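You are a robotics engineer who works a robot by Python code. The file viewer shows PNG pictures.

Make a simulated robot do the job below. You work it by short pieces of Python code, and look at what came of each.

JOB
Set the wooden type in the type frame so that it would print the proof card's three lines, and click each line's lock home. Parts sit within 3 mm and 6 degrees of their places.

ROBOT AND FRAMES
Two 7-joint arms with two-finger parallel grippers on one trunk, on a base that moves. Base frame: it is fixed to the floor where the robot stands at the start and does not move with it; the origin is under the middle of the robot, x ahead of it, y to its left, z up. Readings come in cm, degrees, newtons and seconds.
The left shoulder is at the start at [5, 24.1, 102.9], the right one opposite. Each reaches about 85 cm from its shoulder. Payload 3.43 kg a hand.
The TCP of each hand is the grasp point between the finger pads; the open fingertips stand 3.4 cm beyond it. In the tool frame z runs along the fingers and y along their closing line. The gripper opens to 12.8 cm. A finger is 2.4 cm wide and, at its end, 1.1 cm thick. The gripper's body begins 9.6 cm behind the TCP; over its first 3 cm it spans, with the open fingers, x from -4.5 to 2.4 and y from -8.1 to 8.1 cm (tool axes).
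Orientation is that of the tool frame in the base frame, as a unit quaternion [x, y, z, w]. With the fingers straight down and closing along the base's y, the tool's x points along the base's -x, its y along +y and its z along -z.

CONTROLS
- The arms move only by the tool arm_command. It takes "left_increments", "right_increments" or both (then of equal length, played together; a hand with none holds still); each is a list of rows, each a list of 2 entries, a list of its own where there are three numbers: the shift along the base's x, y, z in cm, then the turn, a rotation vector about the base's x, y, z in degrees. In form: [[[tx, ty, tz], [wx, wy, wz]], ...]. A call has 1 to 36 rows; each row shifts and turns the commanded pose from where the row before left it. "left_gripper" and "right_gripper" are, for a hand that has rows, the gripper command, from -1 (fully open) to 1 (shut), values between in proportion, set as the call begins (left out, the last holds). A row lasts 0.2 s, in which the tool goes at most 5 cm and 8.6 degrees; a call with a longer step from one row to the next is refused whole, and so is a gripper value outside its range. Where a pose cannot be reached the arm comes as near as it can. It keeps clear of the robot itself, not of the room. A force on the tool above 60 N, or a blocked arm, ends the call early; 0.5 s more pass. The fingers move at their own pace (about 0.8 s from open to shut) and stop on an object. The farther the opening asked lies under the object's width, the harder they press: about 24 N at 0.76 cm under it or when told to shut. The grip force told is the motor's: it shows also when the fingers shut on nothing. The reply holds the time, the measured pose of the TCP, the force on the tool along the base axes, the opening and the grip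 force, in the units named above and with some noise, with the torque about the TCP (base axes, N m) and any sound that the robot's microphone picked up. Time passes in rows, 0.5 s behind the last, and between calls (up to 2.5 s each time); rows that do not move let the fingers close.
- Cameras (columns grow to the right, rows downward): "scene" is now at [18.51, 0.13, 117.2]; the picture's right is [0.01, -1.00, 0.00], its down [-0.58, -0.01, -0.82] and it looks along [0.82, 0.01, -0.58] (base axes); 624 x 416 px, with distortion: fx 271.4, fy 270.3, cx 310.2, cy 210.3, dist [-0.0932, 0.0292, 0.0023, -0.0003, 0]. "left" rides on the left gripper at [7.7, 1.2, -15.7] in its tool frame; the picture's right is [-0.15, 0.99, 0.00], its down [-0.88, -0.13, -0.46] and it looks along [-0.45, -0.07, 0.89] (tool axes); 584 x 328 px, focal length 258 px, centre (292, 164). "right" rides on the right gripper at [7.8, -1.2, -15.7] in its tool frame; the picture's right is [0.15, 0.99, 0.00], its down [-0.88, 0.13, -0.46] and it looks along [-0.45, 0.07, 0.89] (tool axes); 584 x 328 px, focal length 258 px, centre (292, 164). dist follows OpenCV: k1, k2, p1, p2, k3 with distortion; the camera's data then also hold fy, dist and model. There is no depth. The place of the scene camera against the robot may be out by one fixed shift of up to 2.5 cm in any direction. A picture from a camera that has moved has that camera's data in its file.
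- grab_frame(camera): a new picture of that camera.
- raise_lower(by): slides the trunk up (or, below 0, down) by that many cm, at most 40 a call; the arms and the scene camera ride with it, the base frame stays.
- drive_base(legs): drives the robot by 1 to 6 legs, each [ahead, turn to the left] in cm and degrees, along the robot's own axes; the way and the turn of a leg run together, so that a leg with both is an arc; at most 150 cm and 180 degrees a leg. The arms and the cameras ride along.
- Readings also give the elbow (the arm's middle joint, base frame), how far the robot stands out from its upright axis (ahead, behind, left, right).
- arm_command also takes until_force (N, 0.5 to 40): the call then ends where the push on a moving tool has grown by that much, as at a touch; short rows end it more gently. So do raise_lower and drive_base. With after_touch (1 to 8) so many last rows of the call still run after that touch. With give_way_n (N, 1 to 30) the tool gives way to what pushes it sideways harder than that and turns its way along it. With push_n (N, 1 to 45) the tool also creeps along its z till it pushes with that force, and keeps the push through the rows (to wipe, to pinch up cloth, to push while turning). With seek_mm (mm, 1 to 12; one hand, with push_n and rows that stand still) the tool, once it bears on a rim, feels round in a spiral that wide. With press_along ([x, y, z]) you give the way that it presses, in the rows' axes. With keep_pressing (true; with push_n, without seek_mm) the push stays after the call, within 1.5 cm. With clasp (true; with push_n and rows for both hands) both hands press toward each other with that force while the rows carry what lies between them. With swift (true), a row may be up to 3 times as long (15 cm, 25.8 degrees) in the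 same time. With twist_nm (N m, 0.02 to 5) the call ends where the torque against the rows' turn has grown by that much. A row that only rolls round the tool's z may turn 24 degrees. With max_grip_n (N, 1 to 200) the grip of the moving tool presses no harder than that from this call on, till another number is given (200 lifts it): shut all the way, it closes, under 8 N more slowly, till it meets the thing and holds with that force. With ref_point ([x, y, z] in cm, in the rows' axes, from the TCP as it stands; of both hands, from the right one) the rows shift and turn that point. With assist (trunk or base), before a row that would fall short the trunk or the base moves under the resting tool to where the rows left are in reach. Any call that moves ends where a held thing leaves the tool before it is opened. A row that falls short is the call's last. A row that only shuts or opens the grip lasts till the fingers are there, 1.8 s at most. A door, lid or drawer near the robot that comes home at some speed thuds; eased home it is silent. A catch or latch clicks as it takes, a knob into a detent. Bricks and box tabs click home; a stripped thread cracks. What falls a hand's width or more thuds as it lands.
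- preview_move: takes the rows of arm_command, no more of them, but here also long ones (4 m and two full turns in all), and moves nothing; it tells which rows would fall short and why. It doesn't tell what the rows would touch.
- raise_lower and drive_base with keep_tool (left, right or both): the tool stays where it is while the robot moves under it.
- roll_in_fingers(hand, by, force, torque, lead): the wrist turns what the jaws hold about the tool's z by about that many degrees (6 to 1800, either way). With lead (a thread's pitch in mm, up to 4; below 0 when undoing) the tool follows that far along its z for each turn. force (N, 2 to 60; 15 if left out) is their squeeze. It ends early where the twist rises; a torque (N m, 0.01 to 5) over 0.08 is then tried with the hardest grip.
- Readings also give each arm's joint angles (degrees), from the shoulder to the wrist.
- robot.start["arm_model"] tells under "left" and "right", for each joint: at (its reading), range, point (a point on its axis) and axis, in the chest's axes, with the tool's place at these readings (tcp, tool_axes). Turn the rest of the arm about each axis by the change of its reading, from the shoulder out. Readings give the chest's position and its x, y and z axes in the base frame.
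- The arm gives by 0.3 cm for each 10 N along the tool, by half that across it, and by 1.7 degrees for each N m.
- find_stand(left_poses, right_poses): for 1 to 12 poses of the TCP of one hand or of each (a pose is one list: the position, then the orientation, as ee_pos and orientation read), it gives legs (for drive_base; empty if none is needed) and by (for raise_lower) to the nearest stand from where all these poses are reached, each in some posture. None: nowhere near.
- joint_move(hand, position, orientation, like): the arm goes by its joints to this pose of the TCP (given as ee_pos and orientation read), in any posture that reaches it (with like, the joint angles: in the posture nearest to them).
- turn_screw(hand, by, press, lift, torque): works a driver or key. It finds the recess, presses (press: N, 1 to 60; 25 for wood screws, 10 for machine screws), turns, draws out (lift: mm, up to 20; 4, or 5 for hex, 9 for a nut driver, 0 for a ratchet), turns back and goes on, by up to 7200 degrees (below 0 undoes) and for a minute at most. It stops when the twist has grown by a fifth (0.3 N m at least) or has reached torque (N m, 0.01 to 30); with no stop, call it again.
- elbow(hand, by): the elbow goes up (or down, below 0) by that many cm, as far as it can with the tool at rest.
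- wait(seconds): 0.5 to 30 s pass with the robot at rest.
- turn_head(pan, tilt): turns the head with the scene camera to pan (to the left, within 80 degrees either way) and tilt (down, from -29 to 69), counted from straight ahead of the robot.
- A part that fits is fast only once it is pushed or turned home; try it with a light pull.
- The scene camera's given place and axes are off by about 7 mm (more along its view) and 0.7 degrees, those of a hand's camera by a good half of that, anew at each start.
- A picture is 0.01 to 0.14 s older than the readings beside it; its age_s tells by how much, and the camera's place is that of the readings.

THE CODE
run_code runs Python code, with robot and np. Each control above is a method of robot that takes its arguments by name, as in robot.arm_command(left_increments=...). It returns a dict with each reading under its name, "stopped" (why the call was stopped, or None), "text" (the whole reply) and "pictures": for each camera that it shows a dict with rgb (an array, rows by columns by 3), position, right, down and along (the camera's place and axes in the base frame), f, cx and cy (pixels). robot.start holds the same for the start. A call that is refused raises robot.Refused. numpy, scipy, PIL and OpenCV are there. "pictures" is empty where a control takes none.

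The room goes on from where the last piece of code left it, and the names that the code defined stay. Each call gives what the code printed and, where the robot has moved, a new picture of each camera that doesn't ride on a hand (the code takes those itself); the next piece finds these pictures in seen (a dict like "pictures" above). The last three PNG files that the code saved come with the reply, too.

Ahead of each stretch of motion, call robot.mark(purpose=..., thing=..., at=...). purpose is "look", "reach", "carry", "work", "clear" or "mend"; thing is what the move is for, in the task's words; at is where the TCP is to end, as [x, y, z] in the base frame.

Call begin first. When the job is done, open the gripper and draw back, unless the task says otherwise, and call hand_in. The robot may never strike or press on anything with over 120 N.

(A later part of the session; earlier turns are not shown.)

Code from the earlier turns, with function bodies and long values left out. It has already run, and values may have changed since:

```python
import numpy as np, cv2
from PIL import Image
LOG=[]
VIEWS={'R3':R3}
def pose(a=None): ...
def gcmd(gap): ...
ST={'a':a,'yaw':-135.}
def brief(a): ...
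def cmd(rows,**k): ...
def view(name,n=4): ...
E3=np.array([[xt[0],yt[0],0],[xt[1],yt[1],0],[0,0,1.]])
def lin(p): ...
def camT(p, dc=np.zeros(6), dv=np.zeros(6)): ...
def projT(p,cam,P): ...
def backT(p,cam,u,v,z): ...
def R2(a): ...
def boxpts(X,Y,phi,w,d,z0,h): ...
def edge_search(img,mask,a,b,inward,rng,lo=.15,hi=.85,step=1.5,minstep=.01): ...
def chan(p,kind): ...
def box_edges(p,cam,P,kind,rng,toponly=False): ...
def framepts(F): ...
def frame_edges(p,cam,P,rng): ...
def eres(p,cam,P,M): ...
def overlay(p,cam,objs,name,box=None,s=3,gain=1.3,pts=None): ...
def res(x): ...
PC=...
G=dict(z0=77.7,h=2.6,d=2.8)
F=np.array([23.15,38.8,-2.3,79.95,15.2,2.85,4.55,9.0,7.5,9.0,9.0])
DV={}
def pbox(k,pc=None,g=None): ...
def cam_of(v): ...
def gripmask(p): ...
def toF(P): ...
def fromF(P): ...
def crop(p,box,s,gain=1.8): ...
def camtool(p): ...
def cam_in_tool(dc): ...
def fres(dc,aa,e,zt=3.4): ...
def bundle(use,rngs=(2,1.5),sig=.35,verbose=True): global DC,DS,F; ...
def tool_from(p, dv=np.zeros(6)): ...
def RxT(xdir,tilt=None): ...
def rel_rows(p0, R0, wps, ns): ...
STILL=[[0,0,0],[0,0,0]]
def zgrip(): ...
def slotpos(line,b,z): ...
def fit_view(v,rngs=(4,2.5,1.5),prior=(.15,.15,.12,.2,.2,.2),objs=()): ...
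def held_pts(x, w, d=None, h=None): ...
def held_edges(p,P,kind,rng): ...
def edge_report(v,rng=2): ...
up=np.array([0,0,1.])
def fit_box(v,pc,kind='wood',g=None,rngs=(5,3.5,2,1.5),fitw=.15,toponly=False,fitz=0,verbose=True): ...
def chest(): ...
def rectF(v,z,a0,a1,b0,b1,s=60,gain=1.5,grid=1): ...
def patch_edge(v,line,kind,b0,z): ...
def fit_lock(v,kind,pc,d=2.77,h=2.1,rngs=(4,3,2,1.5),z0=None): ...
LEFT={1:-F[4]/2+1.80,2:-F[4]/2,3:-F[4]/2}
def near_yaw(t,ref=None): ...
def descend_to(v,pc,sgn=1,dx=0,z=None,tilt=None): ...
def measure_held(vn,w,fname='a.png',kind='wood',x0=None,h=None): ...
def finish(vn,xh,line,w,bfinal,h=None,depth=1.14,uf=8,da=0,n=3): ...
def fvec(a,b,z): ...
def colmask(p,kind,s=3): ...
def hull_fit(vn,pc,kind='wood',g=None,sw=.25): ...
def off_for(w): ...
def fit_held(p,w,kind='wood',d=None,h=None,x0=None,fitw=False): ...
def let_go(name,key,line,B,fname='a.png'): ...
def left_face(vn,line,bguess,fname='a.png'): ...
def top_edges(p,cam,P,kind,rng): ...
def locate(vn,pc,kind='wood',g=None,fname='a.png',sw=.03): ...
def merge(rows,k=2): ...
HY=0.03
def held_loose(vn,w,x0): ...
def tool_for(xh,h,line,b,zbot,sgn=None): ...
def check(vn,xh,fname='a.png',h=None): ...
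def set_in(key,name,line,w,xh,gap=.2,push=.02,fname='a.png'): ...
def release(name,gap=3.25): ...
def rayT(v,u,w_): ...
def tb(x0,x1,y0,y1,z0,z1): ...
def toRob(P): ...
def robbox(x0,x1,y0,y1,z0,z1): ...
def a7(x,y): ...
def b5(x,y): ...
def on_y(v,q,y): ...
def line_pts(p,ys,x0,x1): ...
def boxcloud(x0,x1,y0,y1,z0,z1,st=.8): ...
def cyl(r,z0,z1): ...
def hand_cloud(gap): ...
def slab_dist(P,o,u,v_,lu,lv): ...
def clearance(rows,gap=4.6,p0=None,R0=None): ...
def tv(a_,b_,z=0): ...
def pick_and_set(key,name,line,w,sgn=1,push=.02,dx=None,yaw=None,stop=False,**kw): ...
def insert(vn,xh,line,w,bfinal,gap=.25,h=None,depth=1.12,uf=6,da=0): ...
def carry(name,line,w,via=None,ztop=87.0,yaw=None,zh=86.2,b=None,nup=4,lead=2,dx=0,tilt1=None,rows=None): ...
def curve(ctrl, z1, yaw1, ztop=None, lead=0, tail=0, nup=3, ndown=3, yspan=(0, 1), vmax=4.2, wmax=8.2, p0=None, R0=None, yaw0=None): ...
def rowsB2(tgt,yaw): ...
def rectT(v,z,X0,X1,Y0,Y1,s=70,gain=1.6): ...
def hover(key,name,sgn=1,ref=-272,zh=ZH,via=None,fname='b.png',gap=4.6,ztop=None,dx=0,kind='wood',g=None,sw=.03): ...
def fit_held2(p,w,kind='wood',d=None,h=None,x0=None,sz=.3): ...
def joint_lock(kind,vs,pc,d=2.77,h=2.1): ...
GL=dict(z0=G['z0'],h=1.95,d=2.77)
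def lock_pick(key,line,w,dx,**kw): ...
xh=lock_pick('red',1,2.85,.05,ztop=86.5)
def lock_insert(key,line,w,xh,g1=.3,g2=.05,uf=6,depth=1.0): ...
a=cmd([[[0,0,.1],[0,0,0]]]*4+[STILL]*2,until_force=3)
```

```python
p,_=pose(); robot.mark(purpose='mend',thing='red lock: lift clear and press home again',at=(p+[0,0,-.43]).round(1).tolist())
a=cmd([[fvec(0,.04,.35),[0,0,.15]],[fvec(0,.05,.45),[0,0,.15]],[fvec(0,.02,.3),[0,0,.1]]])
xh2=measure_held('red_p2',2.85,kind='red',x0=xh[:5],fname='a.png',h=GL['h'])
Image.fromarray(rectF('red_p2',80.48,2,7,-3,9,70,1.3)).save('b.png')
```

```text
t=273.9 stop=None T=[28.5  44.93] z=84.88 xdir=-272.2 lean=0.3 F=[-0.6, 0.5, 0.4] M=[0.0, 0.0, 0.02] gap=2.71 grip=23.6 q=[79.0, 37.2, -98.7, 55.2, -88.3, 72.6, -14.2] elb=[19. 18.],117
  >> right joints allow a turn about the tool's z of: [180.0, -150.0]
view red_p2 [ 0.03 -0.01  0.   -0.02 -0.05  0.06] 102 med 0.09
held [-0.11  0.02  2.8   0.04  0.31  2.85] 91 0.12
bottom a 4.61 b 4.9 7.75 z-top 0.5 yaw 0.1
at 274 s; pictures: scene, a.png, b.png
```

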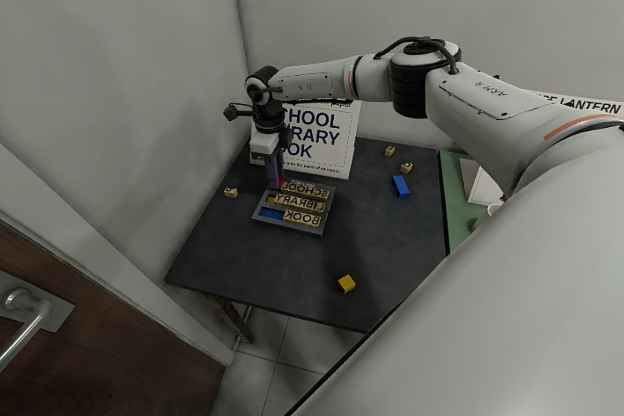

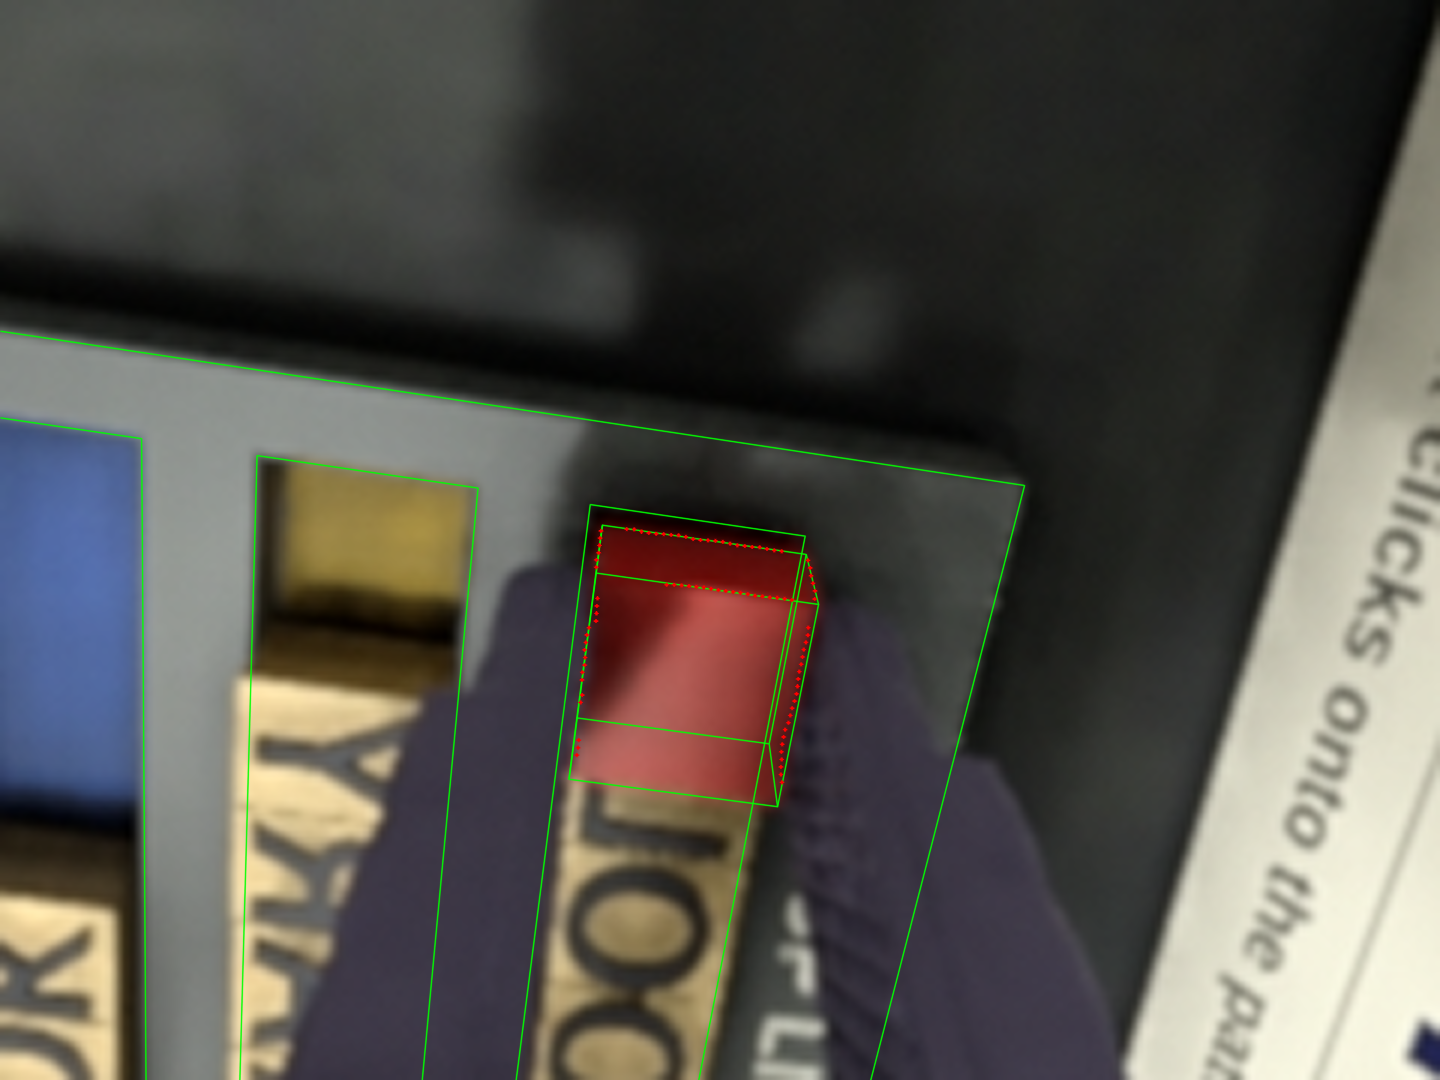

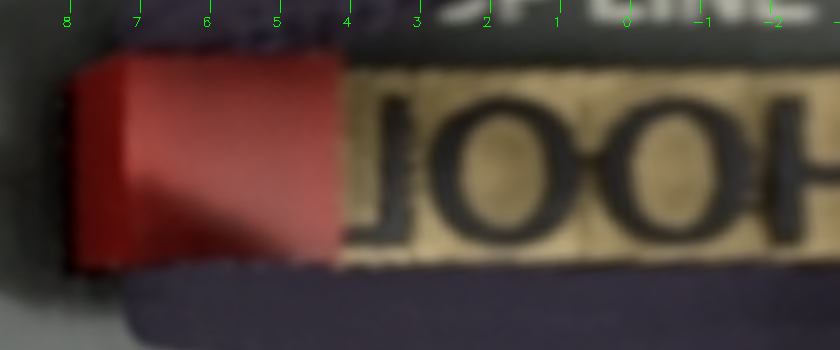

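```python
def lock_down(vn,key,line,w,xh,bright,depth=1.03,uf=5):
    h=GL['h']; pt,Rt=tool_from(VIEWS[vn],DV[vn]); p2,Rr=tool_for(xh,h,line,bright+w/2,F[3])
    rows=rel_rows(pt,Rt,[(p2+up*.2,Rr),(p2-up*.7,Rr),(p2-up*depth,Rr)],[2,3,3])
    a=cmd(rows+[STILL],until_force=uf)
    B=check(key+'_d',xh,None,h=h); print('force a,b,z',(R2(F[2]).T@E3.T@np.array(a['right_force'])).round(1)); return B
xh=xh2; B=lock_down('red_p2','red',1,2.85,xh,4.95)
```

```text
t=275.4 stop=stopped in row 5 (right hand): the force on the tool changed by as much as was asked; the commanded pose now lies on the row's line, as far along as the tool got T=[28.32 44.9 ] z=84.26 xdir=-272.3 lean=0.2 F=[0.3, -0.6, 0.0] M=[0.02, -0.03, -0.05] gap=2.71 grip=23.5 q=[78.5, 37.1, -98.9, 55.7, -88.9, 71.6, -13.4] elb=[19. 18.],117
  >> right joints allow a turn about the tool's z of: [180.0, -150.0]
  >> stopped in row 5 (right hand): the force on the tool changed by as much as was asked; the commanded pose now lies on the row's line, as far along as the tool got
view red_d [-0.04 -0.02  0.    0.01 -0.06 -0.03] 93 med 0.08
bottom a 4.42 b 5.0 7.85 z-top -0.07 yaw 0.1
force a,b,z [ 0.5 -0.4  0. ]
at 275 s; pictures: scene
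```

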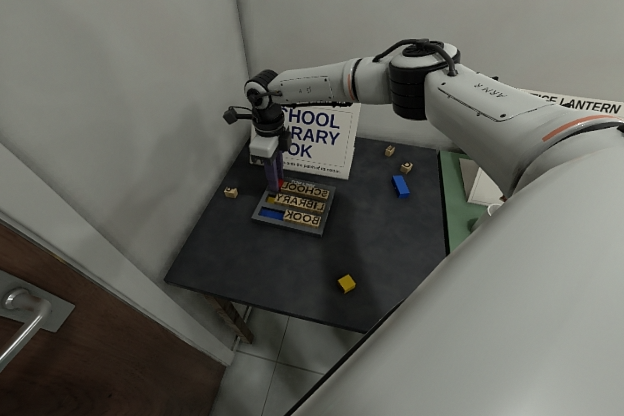

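```python
rows=[[fvec(.05,-.05,.04),[0,0,0]],[fvec(.03,-.04,-.04),[0,0,0]]]+[[[0,0,-.22],[0,0,0]]]*3+[[[0,0,-.11],[0,0,0]]]*3+[STILL]
a=cmd(rows,until_force=5)
B=check('red_d',xh,None,h=GL['h']); print('force a,b,z',(R2(F[2]).T@E3.T@np.array(a['right_force'])).round(1))
```

```text
t=277.4 stop=None T=[28.54 44.96] z=83.26 xdir=-272.1 lean=0.1 F=[-0.1, 1.4, 2.7] M=[-0.05, 0.01, -0.09] gap=2.71 grip=24.4 q=[77.4, 36.4, -98.7, 54.0, -88.7, 70.9, -14.3] elb=[18. 18.],117
  >> right joints allow a turn about the tool's z of: [180.0, -150.0]
  >> heard: snap
view red_d [ 0.01 -0.06 -0.09  0.04 -0.04 -0.06] 94 med 0.08
bottom a 4.5 b 4.94 7.79 z-top -1.02 yaw 0.1
force a,b,z [-0.6  1.3  2.7]
at 277 s; pictures: scene
```

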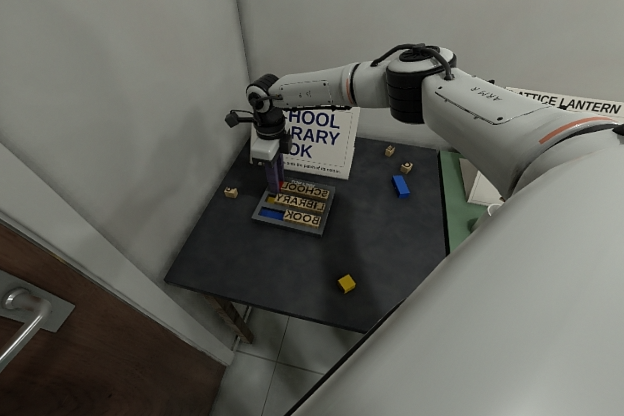

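```python
p,_=pose(); robot.mark(purpose='work',thing='red lock: try it with a light pull',at=p.round(1).tolist())
a=cmd([[[0,0,.1],[0,0,0]]]*2+[[[0,0,.06],[0,0,0]]]*3+[STILL]*3,until_force=5)
```

```text
t=279.2 stop=None T=[28.39 44.83] z=83.51 xdir=-272.2 lean=0.3 F=[-0.9, -0.1, 1.0] M=[0.01, -0.02, -0.01] gap=2.71 grip=23.6 q=[77.7, 36.8, -98.8, 54.9, -89.0, 70.9, -13.9] elb=[19. 18.],117
  >> left_mean force: [-0.11, -0.12, 0.0]
  >> right_mean force: [0.13, 0.37, -0.05]
  >> right joints allow a turn about the tool's z of: [180.0, -150.0]
  >> heard: pop
at 279 s; pictures: scene
```

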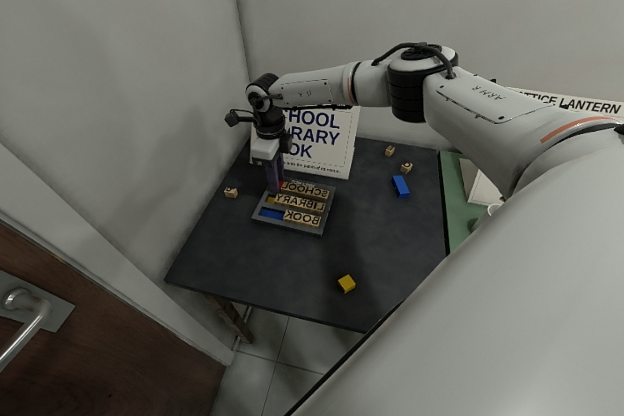

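```python
p,_=pose(); robot.mark(purpose='mend',thing='red lock: lift clear and press home again',at=(p+[0,0,-.2]).round(1).tolist())
a=cmd([[[0,0,.4],[0,0,0]],[[0,0,.5],[0,0,0]],[[0,0,.3],[0,0,0]]])
xh=measure_held('red_p3',2.85,kind='red',x0=xh[:5],fname=None,h=GL['h'])
```

```text
t=280.1 stop=None T=[28.41 44.72] z=84.76 xdir=-272.2 lean=0.3 F=[0.7, 0.3, -0.7] M=[-0.02, -0.01, 0.0] gap=2.71 grip=23.7 q=[79.0, 37.7, -98.7, 56.5, -89.0, 72.2, -13.2] elb=[19. 18.],117
  >> right joints allow a turn about the tool's z of: [180.0, -150.0]
view red_p3 [ 0.01 -0.11 -0.06  0.07 -0.04 -0.01] 96 med 0.08
held [-0.12  0.01  2.82  0.03  0.16  2.85] 93 0.15
bottom a 4.55 b 4.82 7.67 z-top 0.41 yaw 0.1
at 280 s; pictures: scene
```

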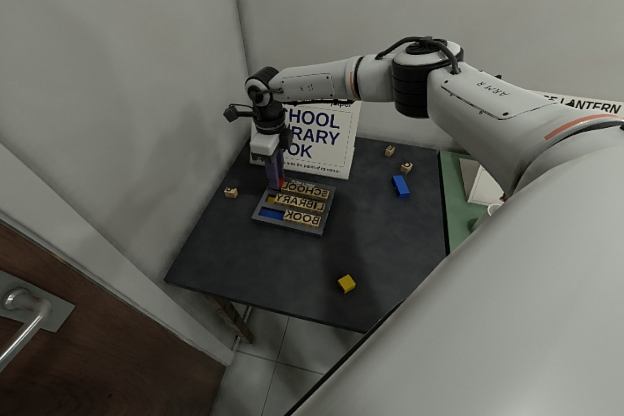

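```python
rows=[[fvec(0,.02,-.2),[0,0,0]],[fvec(0,.02,-.25),[0,0,0]]]+[[[0,0,-.24],[0,0,0]]]*3+[[[0,0,-.11],[0,0,0]]]*3+[STILL]
a=cmd(rows,until_force=5,max_grip_n=8)
B=check('red_d',xh,None,h=GL['h']); print('force a,b,z',(R2(F[2]).T@E3.T@np.array(a['right_force'])).round(1))
```

```text
t=282.1 stop=None T=[28.42 44.94] z=83.36 xdir=-272.2 lean=0.3 F=[0.2, 0.5, 1.6] M=[0.02, 0.03, -0.03] gap=2.74 grip=8.2 q=[77.4, 36.7, -98.7, 54.7, -89.1, 70.8, -13.9] elb=[18. 18.],117
  >> right joints allow a turn about the tool's z of: [180.0, -150.0]
view red_d [-0.   -0.05 -0.1   0.05 -0.1   0.03] 98 med 0.11
bottom a 4.5 b 4.88 7.73 z-top -0.96 yaw 0.0
force a,b,z [-0.   0.5  1.6]
at 282 s; pictures: scene
```

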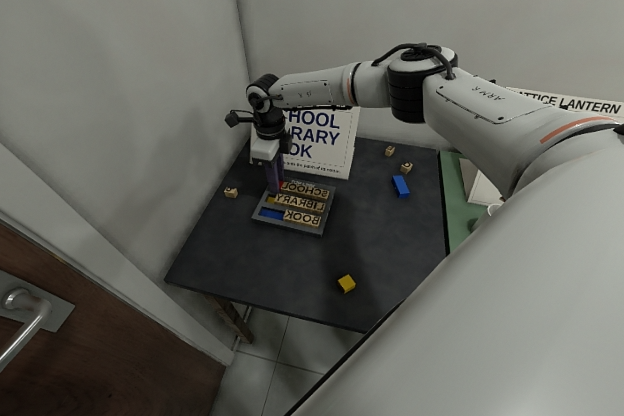

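```python
a=cmd([[[0,0,-.06],[0,0,0]]]*2+[STILL],until_force=4)
```

```text
t=283.0 stop=None T=[28.45 44.78] z=83.36 xdir=-272.2 lean=0.2 F=[-0.1, -0.7, 3.0] M=[-0.03, 0.08, -0.03] gap=2.75 grip=8.0 q=[77.3, 36.5, -98.6, 54.3, -89.0, 70.8, -14.2] elb=[18. 18.],116
  >> right joints allow a turn about the tool's z of: [180.0, -150.0]
  >> heard: snap
at 283 s; pictures: scene
```

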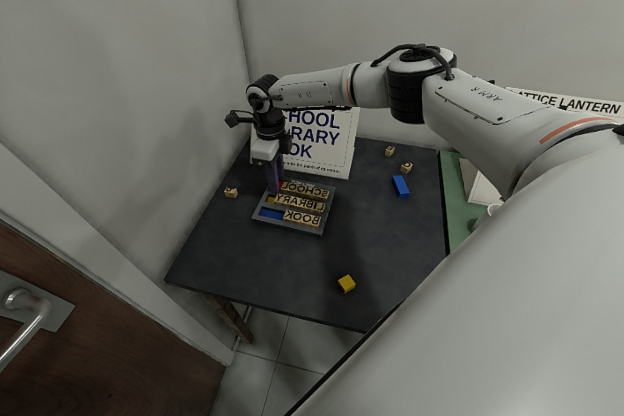

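```python
p,_=pose(); robot.mark(purpose='work',thing='red lock: try it with a light pull',at=(p+[0,0,.25]).round(1).tolist())
a=cmd([STILL]*3+[[[0,0,.1],[0,0,0]]]*4,max_grip_n=1)
v=view('red_t',3); fit_view('red_t',rngs=(3,1.5))
ims=[cv2.resize(np.asarray(VIEWS[k]['rgb'])[90:190,250:350],None,fx=6,fy=6,interpolation=cv2.INTER_CUBIC) for k in('red_d','red_t')]
Image.fromarray(np.clip(np.hstack(ims)*1.5,0,255).astype(np.uint8)).save('a.png')
```

```text
t=285.0 stop=None T=[28.37 44.85] z=83.42 xdir=-272.2 lean=0.2 F=[1.2, -0.3, -3.0] M=[0.0, 0.02, -0.02] gap=2.77 grip=2.7 q=[77.5, 36.7, -98.6, 54.6, -89.0, 71.1, -14.0] elb=[19. 18.],117
  >> right joints allow a turn about the tool's z of: [180.0, -150.0]
view red_t [ 0.07 -0.07  0.03  0.05  0.01  0.07] 100 med 0.08
at 285 s; pictures: scene, a.png
```

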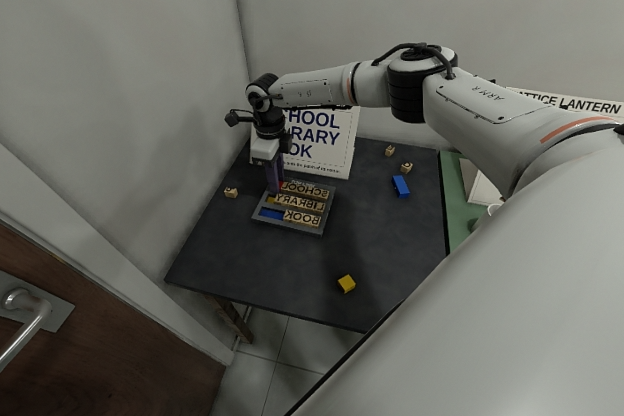

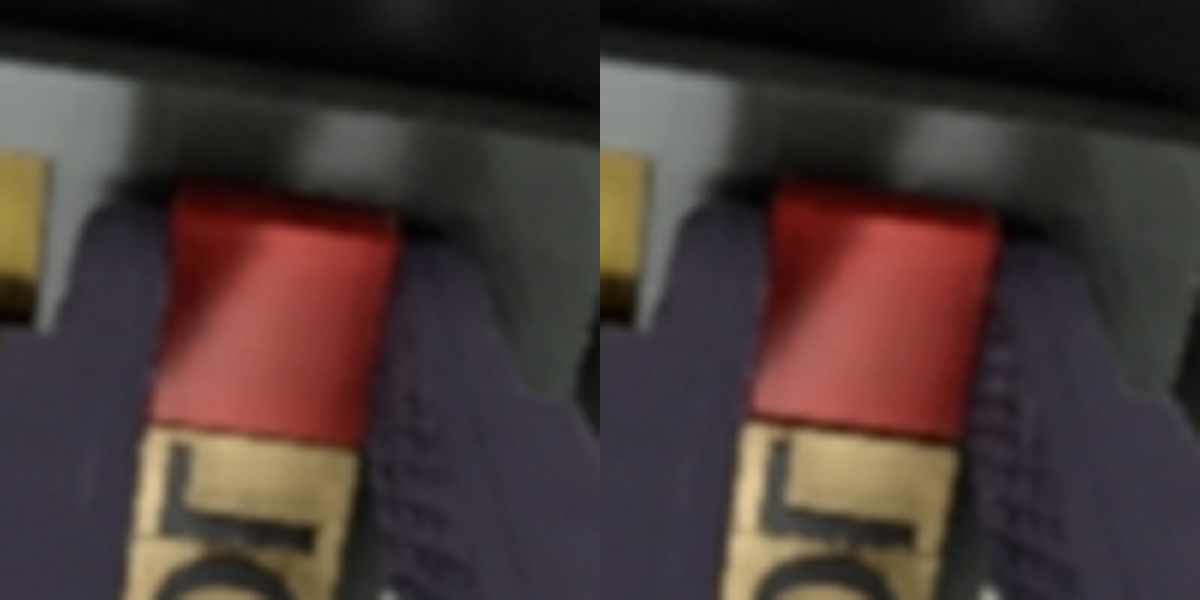

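```python
def lock_release(name):
    p,_=pose(); robot.mark(purpose='clear',thing=name,at=(p+[0,0,2.6]).round(1).tolist())
    return cmd([STILL,STILL,[[0,0,.6],[0,0,0]],[[0,0,1.2],[0,0,0]],[[0,0,.8],[0,0,0]]],right_gripper=gcmd(3.4))
a=lock_release('red lock')
view('red_r'); fit_view('red_r')
Image.fromarray(rectF('red_r',80.48,-7,7.5,-4,9.5,60,1.4)).save('a.png')
```

```text
t=287.3 stop=None T=[28.25 44.86] z=86.25 xdir=-272.3 lean=0.2 F=[-0.2, 0.3, -0.5] M=[-0.03, -0.04, 0.02] gap=3.71 grip=0.1 q=[80.4, 38.1, -98.3, 57.5, -89.1, 74.1, -12.6] elb=[19. 18.],118
  >> right joints allow a turn about the tool's z of: [180.0, -160.0]
view red_r [ 0.03 -0.14 -0.12  0.01 -0.05  0.05] 110 med 0.08
at 287 s; pictures: scene, a.png
```

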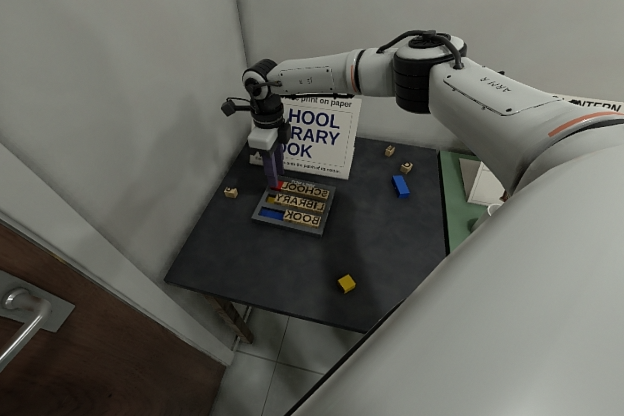

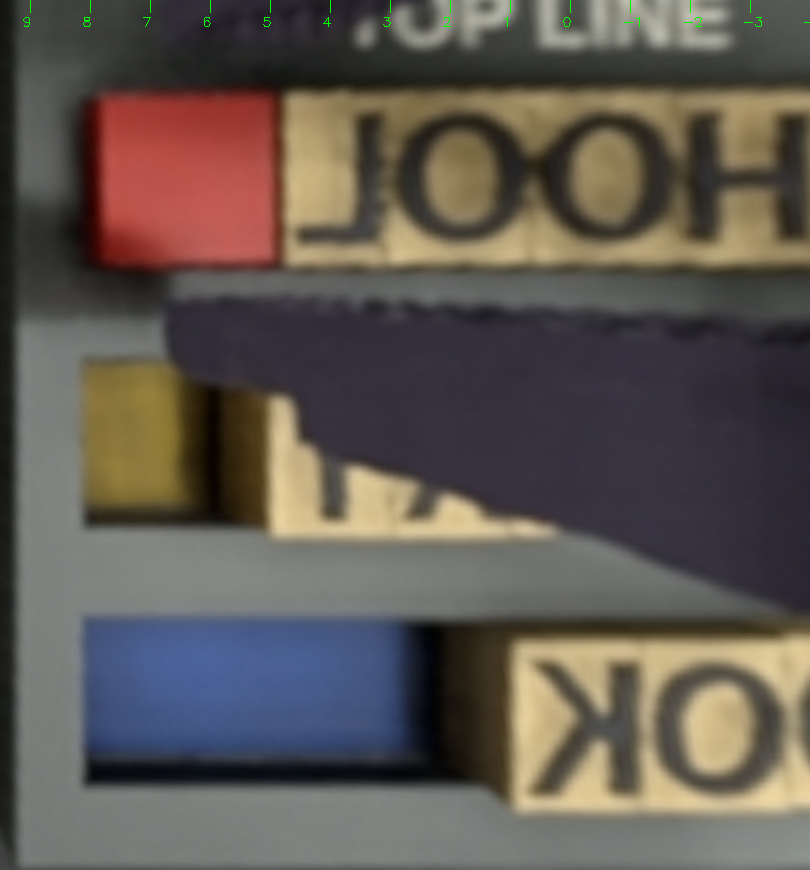

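```python
NEXT={}
def cmd(rows,**k):
    k={**NEXT,**k}; NEXT.clear()
    a=robot.arm_command(right_increments=rows,**k); ST['a']=a; LOG.append(a); brief(a); return a
NEXT['max_grip_n']=200
x=hover('yellow','yellow lock',dx=0.1,ref=-272,kind='yellow',g=GL,gap=4.8)
```

```text
preview 11 every row is in reach
clearance card, lantern card, back wall, left wall [ 6.7 37.8 24.9  7.8] at rows [ 0 11  0  0]
t=289.9 stop=None T=[ 5.76 22.27] z=85.65 xdir=-316.2 lean=0.2 F=[-0.2, 0.4, -0.1] M=[-0.01, 0.0, 0.03] gap=4.77 grip=0.0 q=[72.1, 75.3, -105.5, 137.9, -118.6, 72.2, 79.3] elb=[20. -3.],119
  >> right joints allow a turn about the tool's z of: [90.0, -260.0]
hull [  5.37  22.39 -47.39   2.58   0.33] rms 0.54
fit [  5.4   22.43 -46.1    2.6 ] 101 edges 7 med 0.11 moved [-0.02  0.03 -0.  ]
at 290 s; pictures: scene, b.png
```

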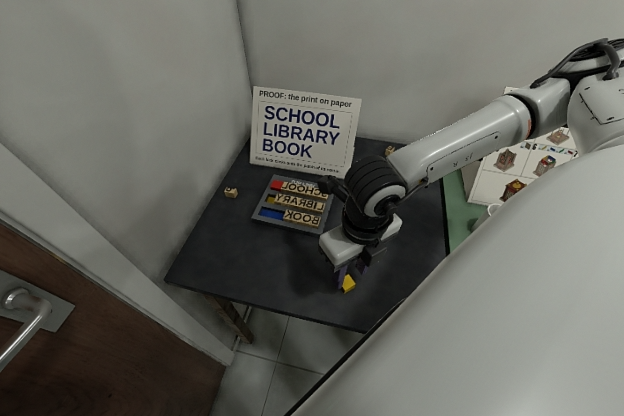

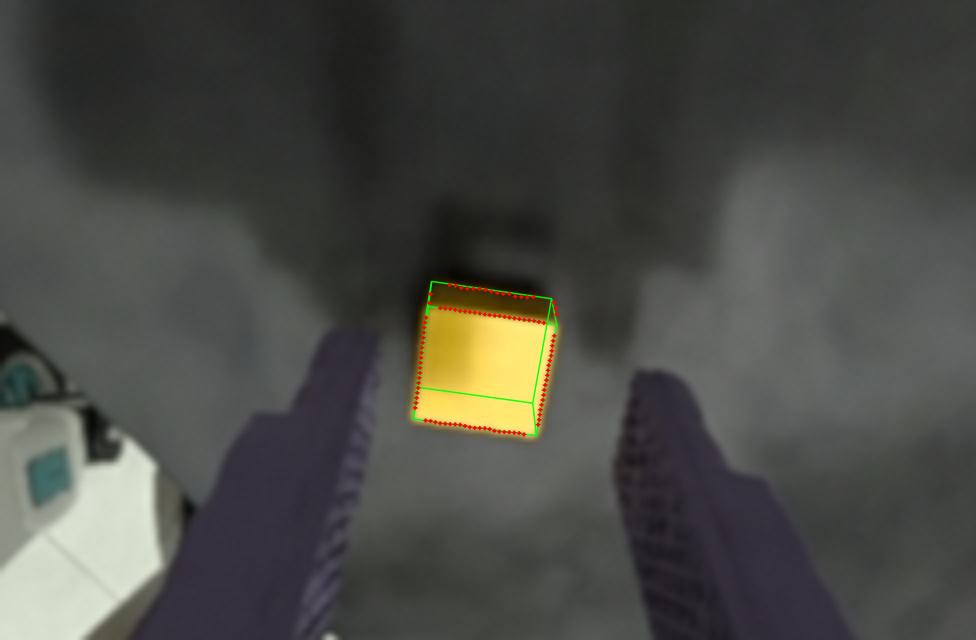

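```python
PC['yellow']=x
xh=lock_pick('yellow',2,2.60,.1,ztop=86.5)
if xh is not None: fit_held(VIEWS['yellow_p'],2.60,'yellow',x0=xh[:5],h=GL['h'],fitw=True)
```

```text
correction [-0.31  0.1  -2.98] [-0.   0.1 -0. ]
t=290.9 stop=None T=[ 5.22 22.51] z=82.28 xdir=-316.0 lean=nan F=[0.6, 0.8, -0.3] M=[-0.02, -0.01, 0.01] gap=4.77 grip=0.1 q=[69.6, 71.7, -109.3, 134.1, -123.4, 68.2, 81.4] elb=[20. -1.],118
  >> right joints allow a turn about the tool's z of: [90.0, -260.0]
grip height off 82.28
at 291 s; pictures: scene
```

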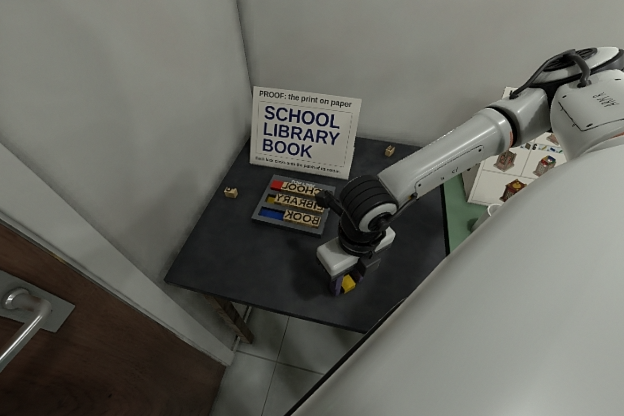

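```python
v=view('yellow_g'); pt,_=tool_from(v,np.zeros(6)); print(pt.round(2))
dz=82.5-(pt[2]+82.28)/2; print(dz)
a=cmd([[[0,0,float(dz)],[0,0,0]]]); ST['zg']=pose()[0][2]
def lock_carry(key,line,w,dx,**kw):
    carry(key+' lock',line,w,dx=dx,yaw=F[2]-270,b=LEFT[line]+w/2+.2,**kw)
    ztop_=ST['zg']-(G['z0']+GL['h'])
    xh=measure_held(key+'_p',w,kind=key,x0=[-dx,HY,ztop_+.01,0.1,0],fname='c.png',h=GL['h']); ST['xh']=xh; return xh
if 82.38<ST['zg']<82.72:
    xh=lock_carry('yellow',2,2.60,.1,ztop=86.5); fit_held(VIEWS['yellow_p'],2.60,'yellow',x0=xh[:5],h=GL['h'],fitw=True)
```

```text
[ 5.51 22.7  82.23]
0.24614943509398302
t=291.4 stop=None T=[ 5.38 22.52] z=82.75 xdir=-316.0 lean=nan F=[-0.4, -0.1, 0.5] M=[0.02, 0.04, 0.0] gap=4.77 grip=0.1 q=[69.9, 72.1, -109.0, 134.6, -123.1, 68.6, 81.3] elb=[20. -1.],118
  >> right joints allow a turn about the tool's z of: [90.0, -260.0]
at 291 s; pictures: scene
```

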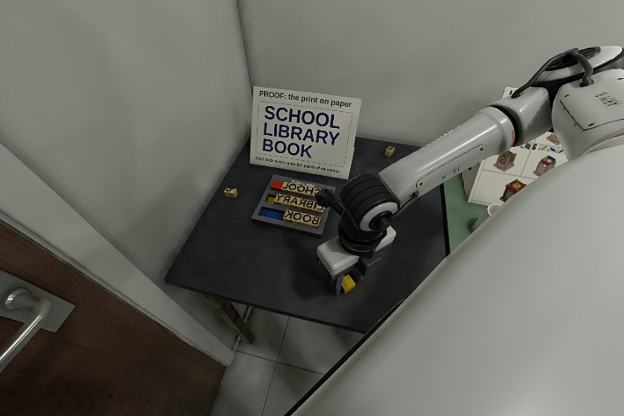

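```python
v=view('yellow_g'); pt,Rt=tool_from(v,np.zeros(6)); print(pt.round(2))
x=locate('yellow_g',PC['yellow'],'yellow',GL,'a.png'); print('lock in tool',((np.r_[x[:2],79.73]-pt)@Rt).round(2))
```

```text
[ 5.6  22.56 82.59]
hull [  5.57  22.41 -46.62   2.58   0.26] rms 0.52
fit [  5.54  22.42 -46.08   2.58] 111 edges 6 med 0.13 moved [ 0.14 -0.    0.02]
lock in tool [-0.14  0.06  2.86]
at 291 s; pictures: a.png
```

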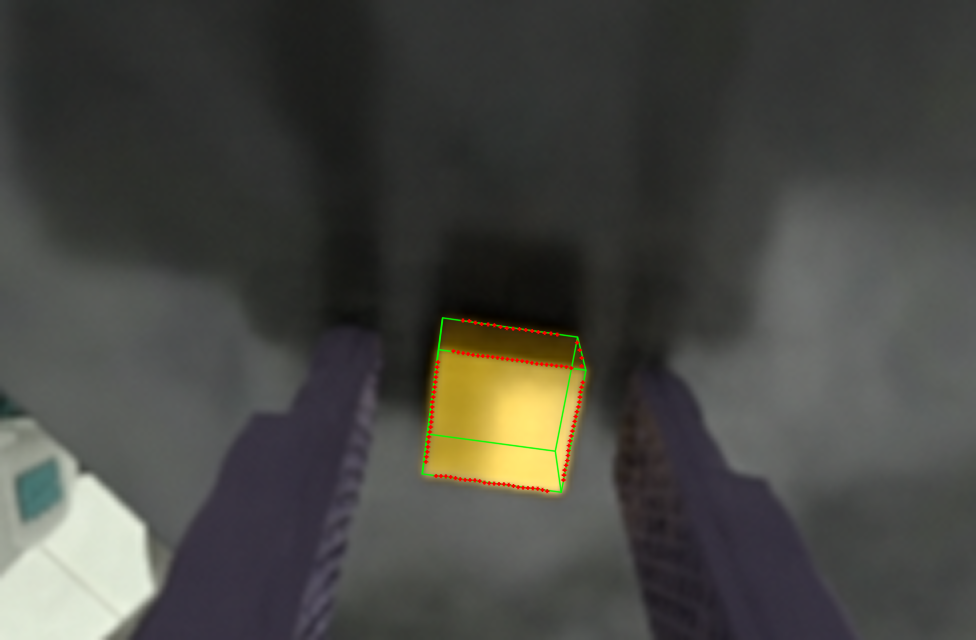

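```python
ST['zg']=82.6
xh=lock_carry('yellow',2,2.60,.12,ztop=86.5); xw=fit_held(VIEWS['yellow_p'],2.60,'yellow',x0=xh[:5],h=GL['h'],fitw=True)
```

```text
preview 13 every row is in reach
clearance card, lantern card, back wall, left wall [11.2 38.6 29.   7. ] at rows [12  0 11 11]
t=295.0 stop=None T=[23.97 45.53] z=86.23 xdir=-272.8 lean=0.2 F=[-0.7, 0.1, -0.2] M=[0.03, 0.0, -0.02] gap=2.73 grip=23.2 q=[80.3, 39.1, -98.1, 67.5, -91.6, 74.2, -2.9] elb=[19. 17.],118
  >> right joints allow a turn about the tool's z of: [170.0, -160.0]
view yellow_p [-0.    0.01 -0.01  0.01 -0.03  0.02] 93 med 0.12
held [-0.24  0.03  2.9   0.08  0.43  2.6 ] 93 0.31
bottom a -0.0 b 5.37 8.0 z-top 1.84 yaw -0.6
held [-0.25  0.02  2.92  0.09  0.76  2.6 ] 116 0.22
at 295 s; pictures: scene, c.png
```

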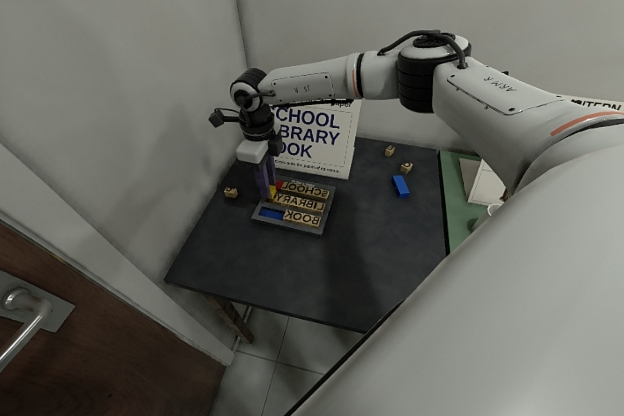

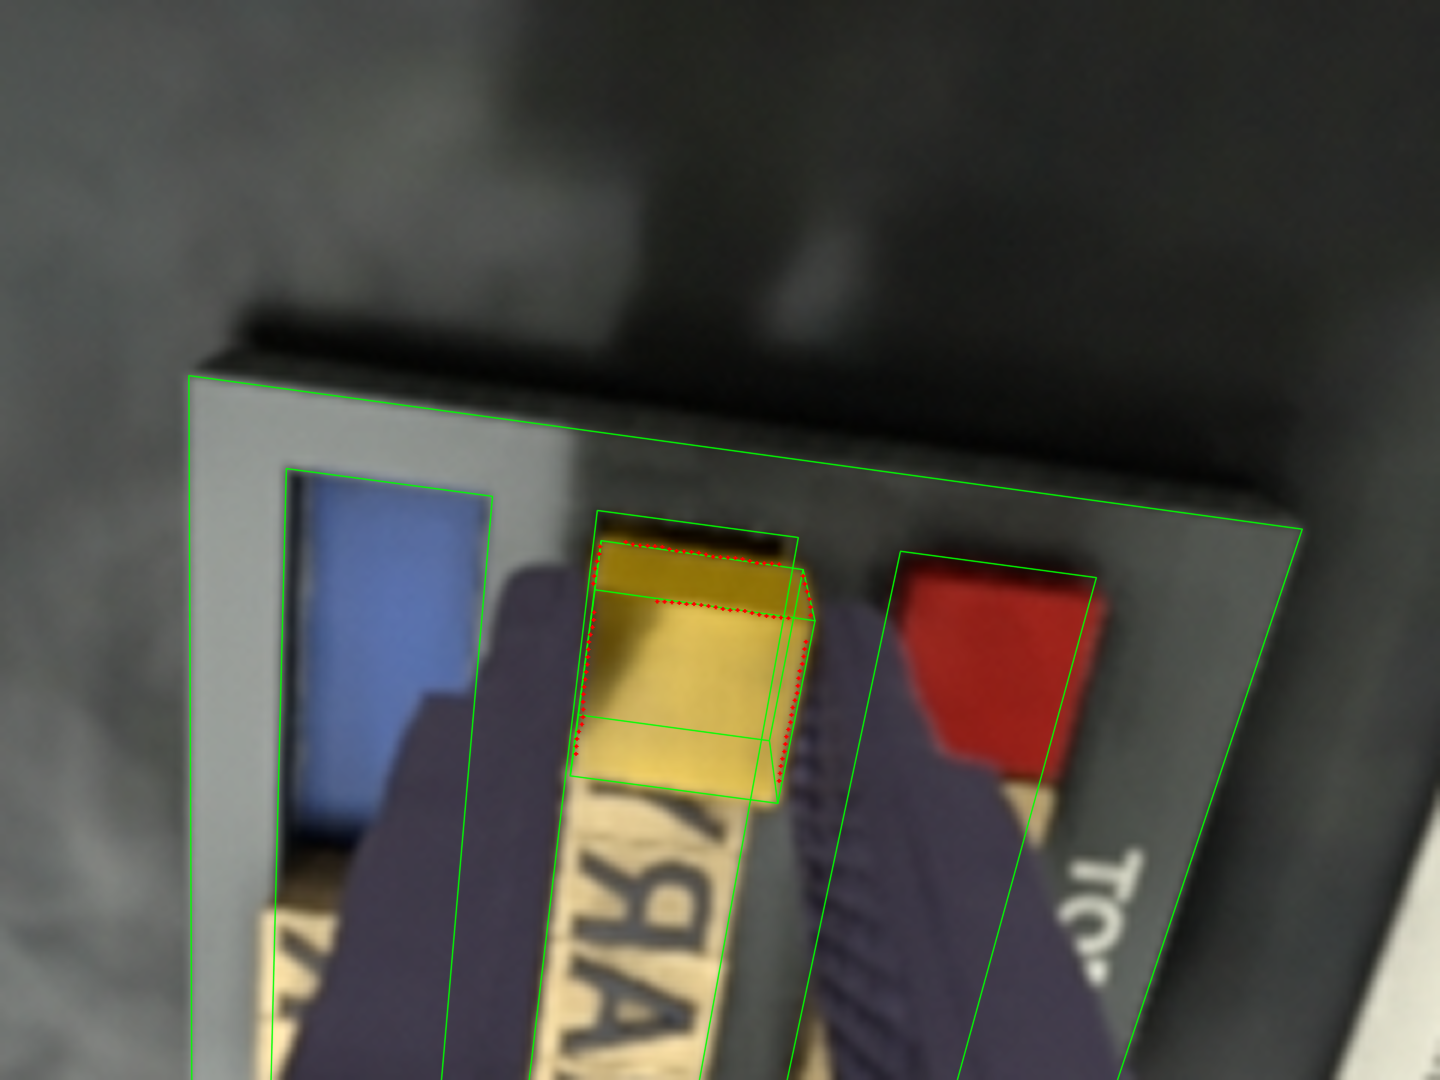

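```python
def lock_insert(key,line,w,xh,g1=.3,g2=.1,uf=5,depth=1.1):
    vn=key+'_p'; h=GL['h']; pt,Rt=tool_from(VIEWS[vn],DV[vn])
    p1,Rr=tool_for(xh,h,line,LEFT[line]+g1+w/2,F[3]); p2,_=tool_for(xh,h,line,LEFT[line]+g2+w/2,F[3])
    rows=rel_rows(pt,Rt,[(p1+up*1.25,Rr),((p1+p2)/2+up*.6,Rr),(p2+up*.2,Rr),(p2-up*.2,Rr),(p2-up*(depth-.3),Rr),(p2-up*depth,Rr)],[2,2,2,2,2,3])
    a=cmd(rows+[STILL],until_force=uf,max_grip_n=8)
    B=check(key+'_d',xh,'a.png',h=h); print('force a,b,z',(R2(F[2]).T@E3.T@np.array(a['right_force'])).round(1)); return B
xh[4]=.15
B=lock_insert('yellow',2,2.60,xh,g1=.3,g2=.13)
```

```text
t=298.2 stop=stopped in row 14 (right hand): the force on the tool changed by as much as was asked; the commanded pose now lies on the row's line, as far along as the tool got T=[23.86 45.25] z=83.51 xdir=-272.3 lean=0.1 F=[0.2, 0.7, -1.0] M=[0.05, -0.06, -0.07] gap=2.74 grip=8.8 q=[77.4, 38.1, -98.5, 65.4, -92.5, 71.2, -4.0] elb=[19. 17.],117
  >> right joints allow a turn about the tool's z of: [170.0, -160.0]
  >> heard: snap
  >> stopped in row 14 (right hand): the force on the tool changed by as much as was asked; the commanded pose now lies on the row's line, as far along as the tool got
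view yellow_d [-0.02  0.02 -0.09  0.01 -0.05  0.11] 102 med 0.13
bottom a 0.02 b 5.22 7.82 z-top -0.97 yaw -0.2
force a,b,z [-0.1  0.7 -1. ]
at 298 s; pictures: scene, a.png
```

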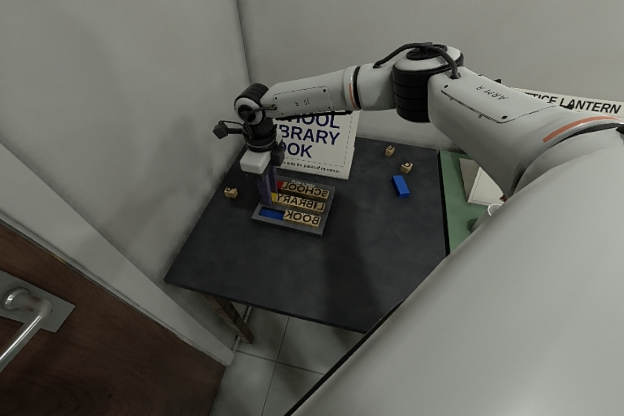

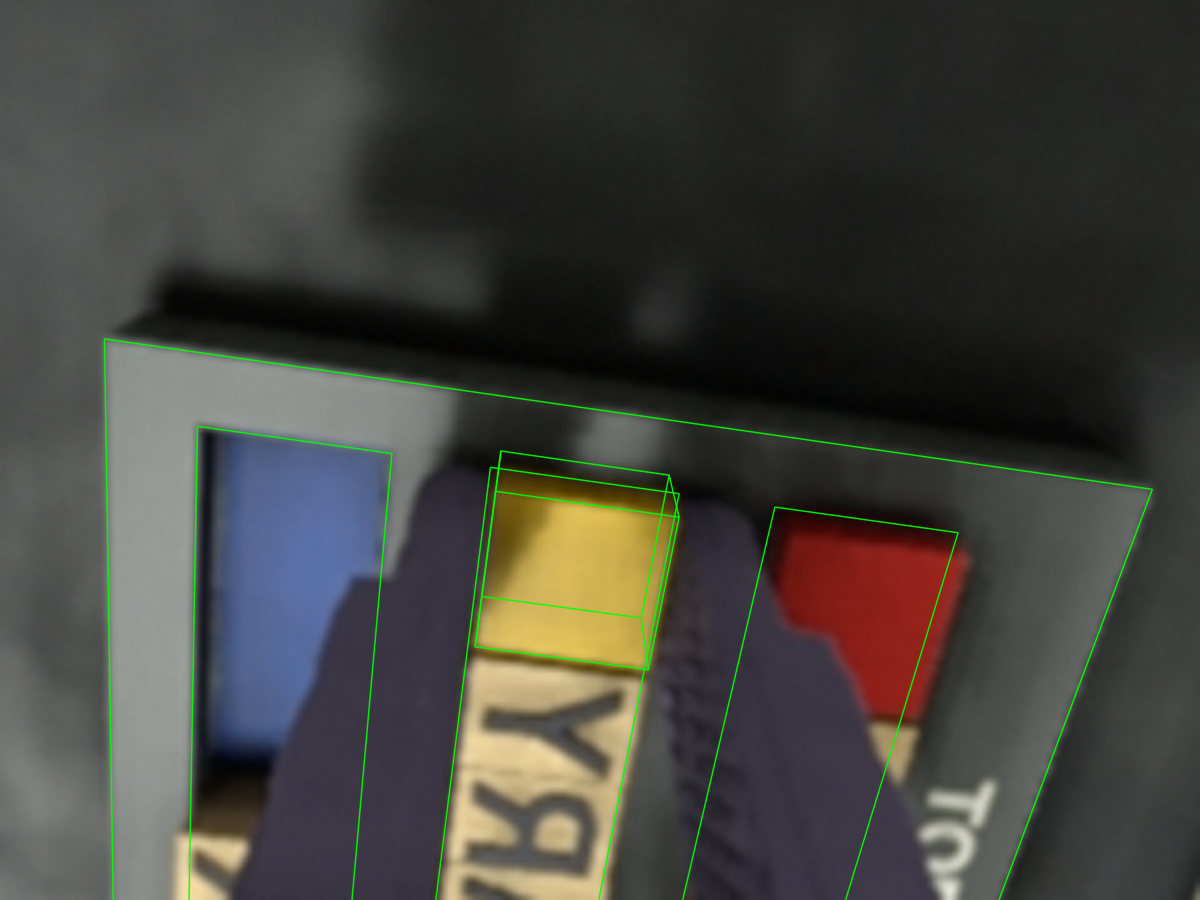

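```python
p,_=pose(); robot.mark(purpose='work',thing='yellow lock: try it with a light pull',at=(p+[0,0,.1]).round(1).tolist())
a=cmd([STILL]*3+[[[0,0,.07],[0,0,0]]]*2+[STILL]*3,max_grip_n=1)
```

```text
t=299.8 stop=None T=[23.89 45.32] z=83.54 xdir=-272.4 lean=0.0 F=[-1.6, -0.1, -2.1] M=[-0.01, 0.03, -0.05] gap=2.81 grip=1.8 q=[77.5, 38.3, -98.4, 65.6, -92.5, 71.2, -3.7] elb=[19. 17.],117
  >> left_mean force: [-0.1, -0.02, -0.33]
  >> right_mean force: [0.41, 0.9, -2.29]
  >> right joints allow a turn about the tool's z of: [170.0, -160.0]
at 300 s; pictures: scene
```

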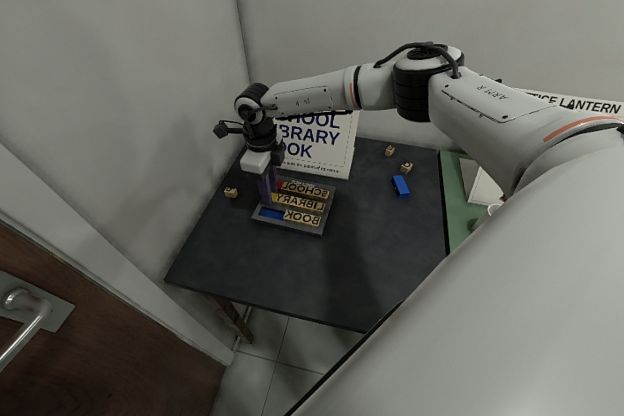

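```python
a=lock_release('yellow lock')
view('yellow_r'); fit_view('yellow_r')
Image.fromarray(rectF('yellow_r',80.48,-7,7.5,-4,9.5,50,1.4)).save('a.png')
if 'pop' not in a['text']:
    NEXT['max_grip_n']=200
    x=hover('blue','blue lock',dx=0,ref=-272,kind='blue',g=GL,gap=4.8,ztop=86.2)
```

```text
t=302.6 stop=None T=[23.93 45.21] z=86.23 xdir=-272.1 lean=0.2 F=[-0.3, -0.2, -0.5] M=[-0.02, -0.01, 0.03] gap=3.34 grip=0.1 q=[80.1, 39.9, -97.7, 68.6, -92.0, 74.0, -3.2] elb=[19. 17.],118
  >> right joints allow a turn about the tool's z of: [170.0, -170.0]
view yellow_r [ 0.07  0.03  0.05 -0.03  0.04  0.03] 104 med 0.12
preview 12 every row is in reach
clearance card, lantern card, back wall, left wall [ 4.  12.2 12.5  7.6] at rows [ 6 12 11  0]
t=305.4 stop=None T=[37.4  12.16] z=85.42 xdir=-340.7 lean=0.4 F=[0.0, -0.2, -0.6] M=[-0.02, 0.01, -0.03] gap=4.85 grip=0.0 q=[71.9, 85.4, -96.0, 79.6, -87.2, 66.3, 29.8] elb=[18. -7.],121
  >> right joints allow a turn about the tool's z of: [140.0, -200.0]
hull [ 37.38  11.72 -71.81   6.69  -0.34] rms 0.77
fit [ 37.39  11.78 -70.3    6.69] 142 edges 4 med 0.14 moved [ 0.06 -0.07  0.2 ]
at 305 s; pictures: scene, a.png, b.png
```

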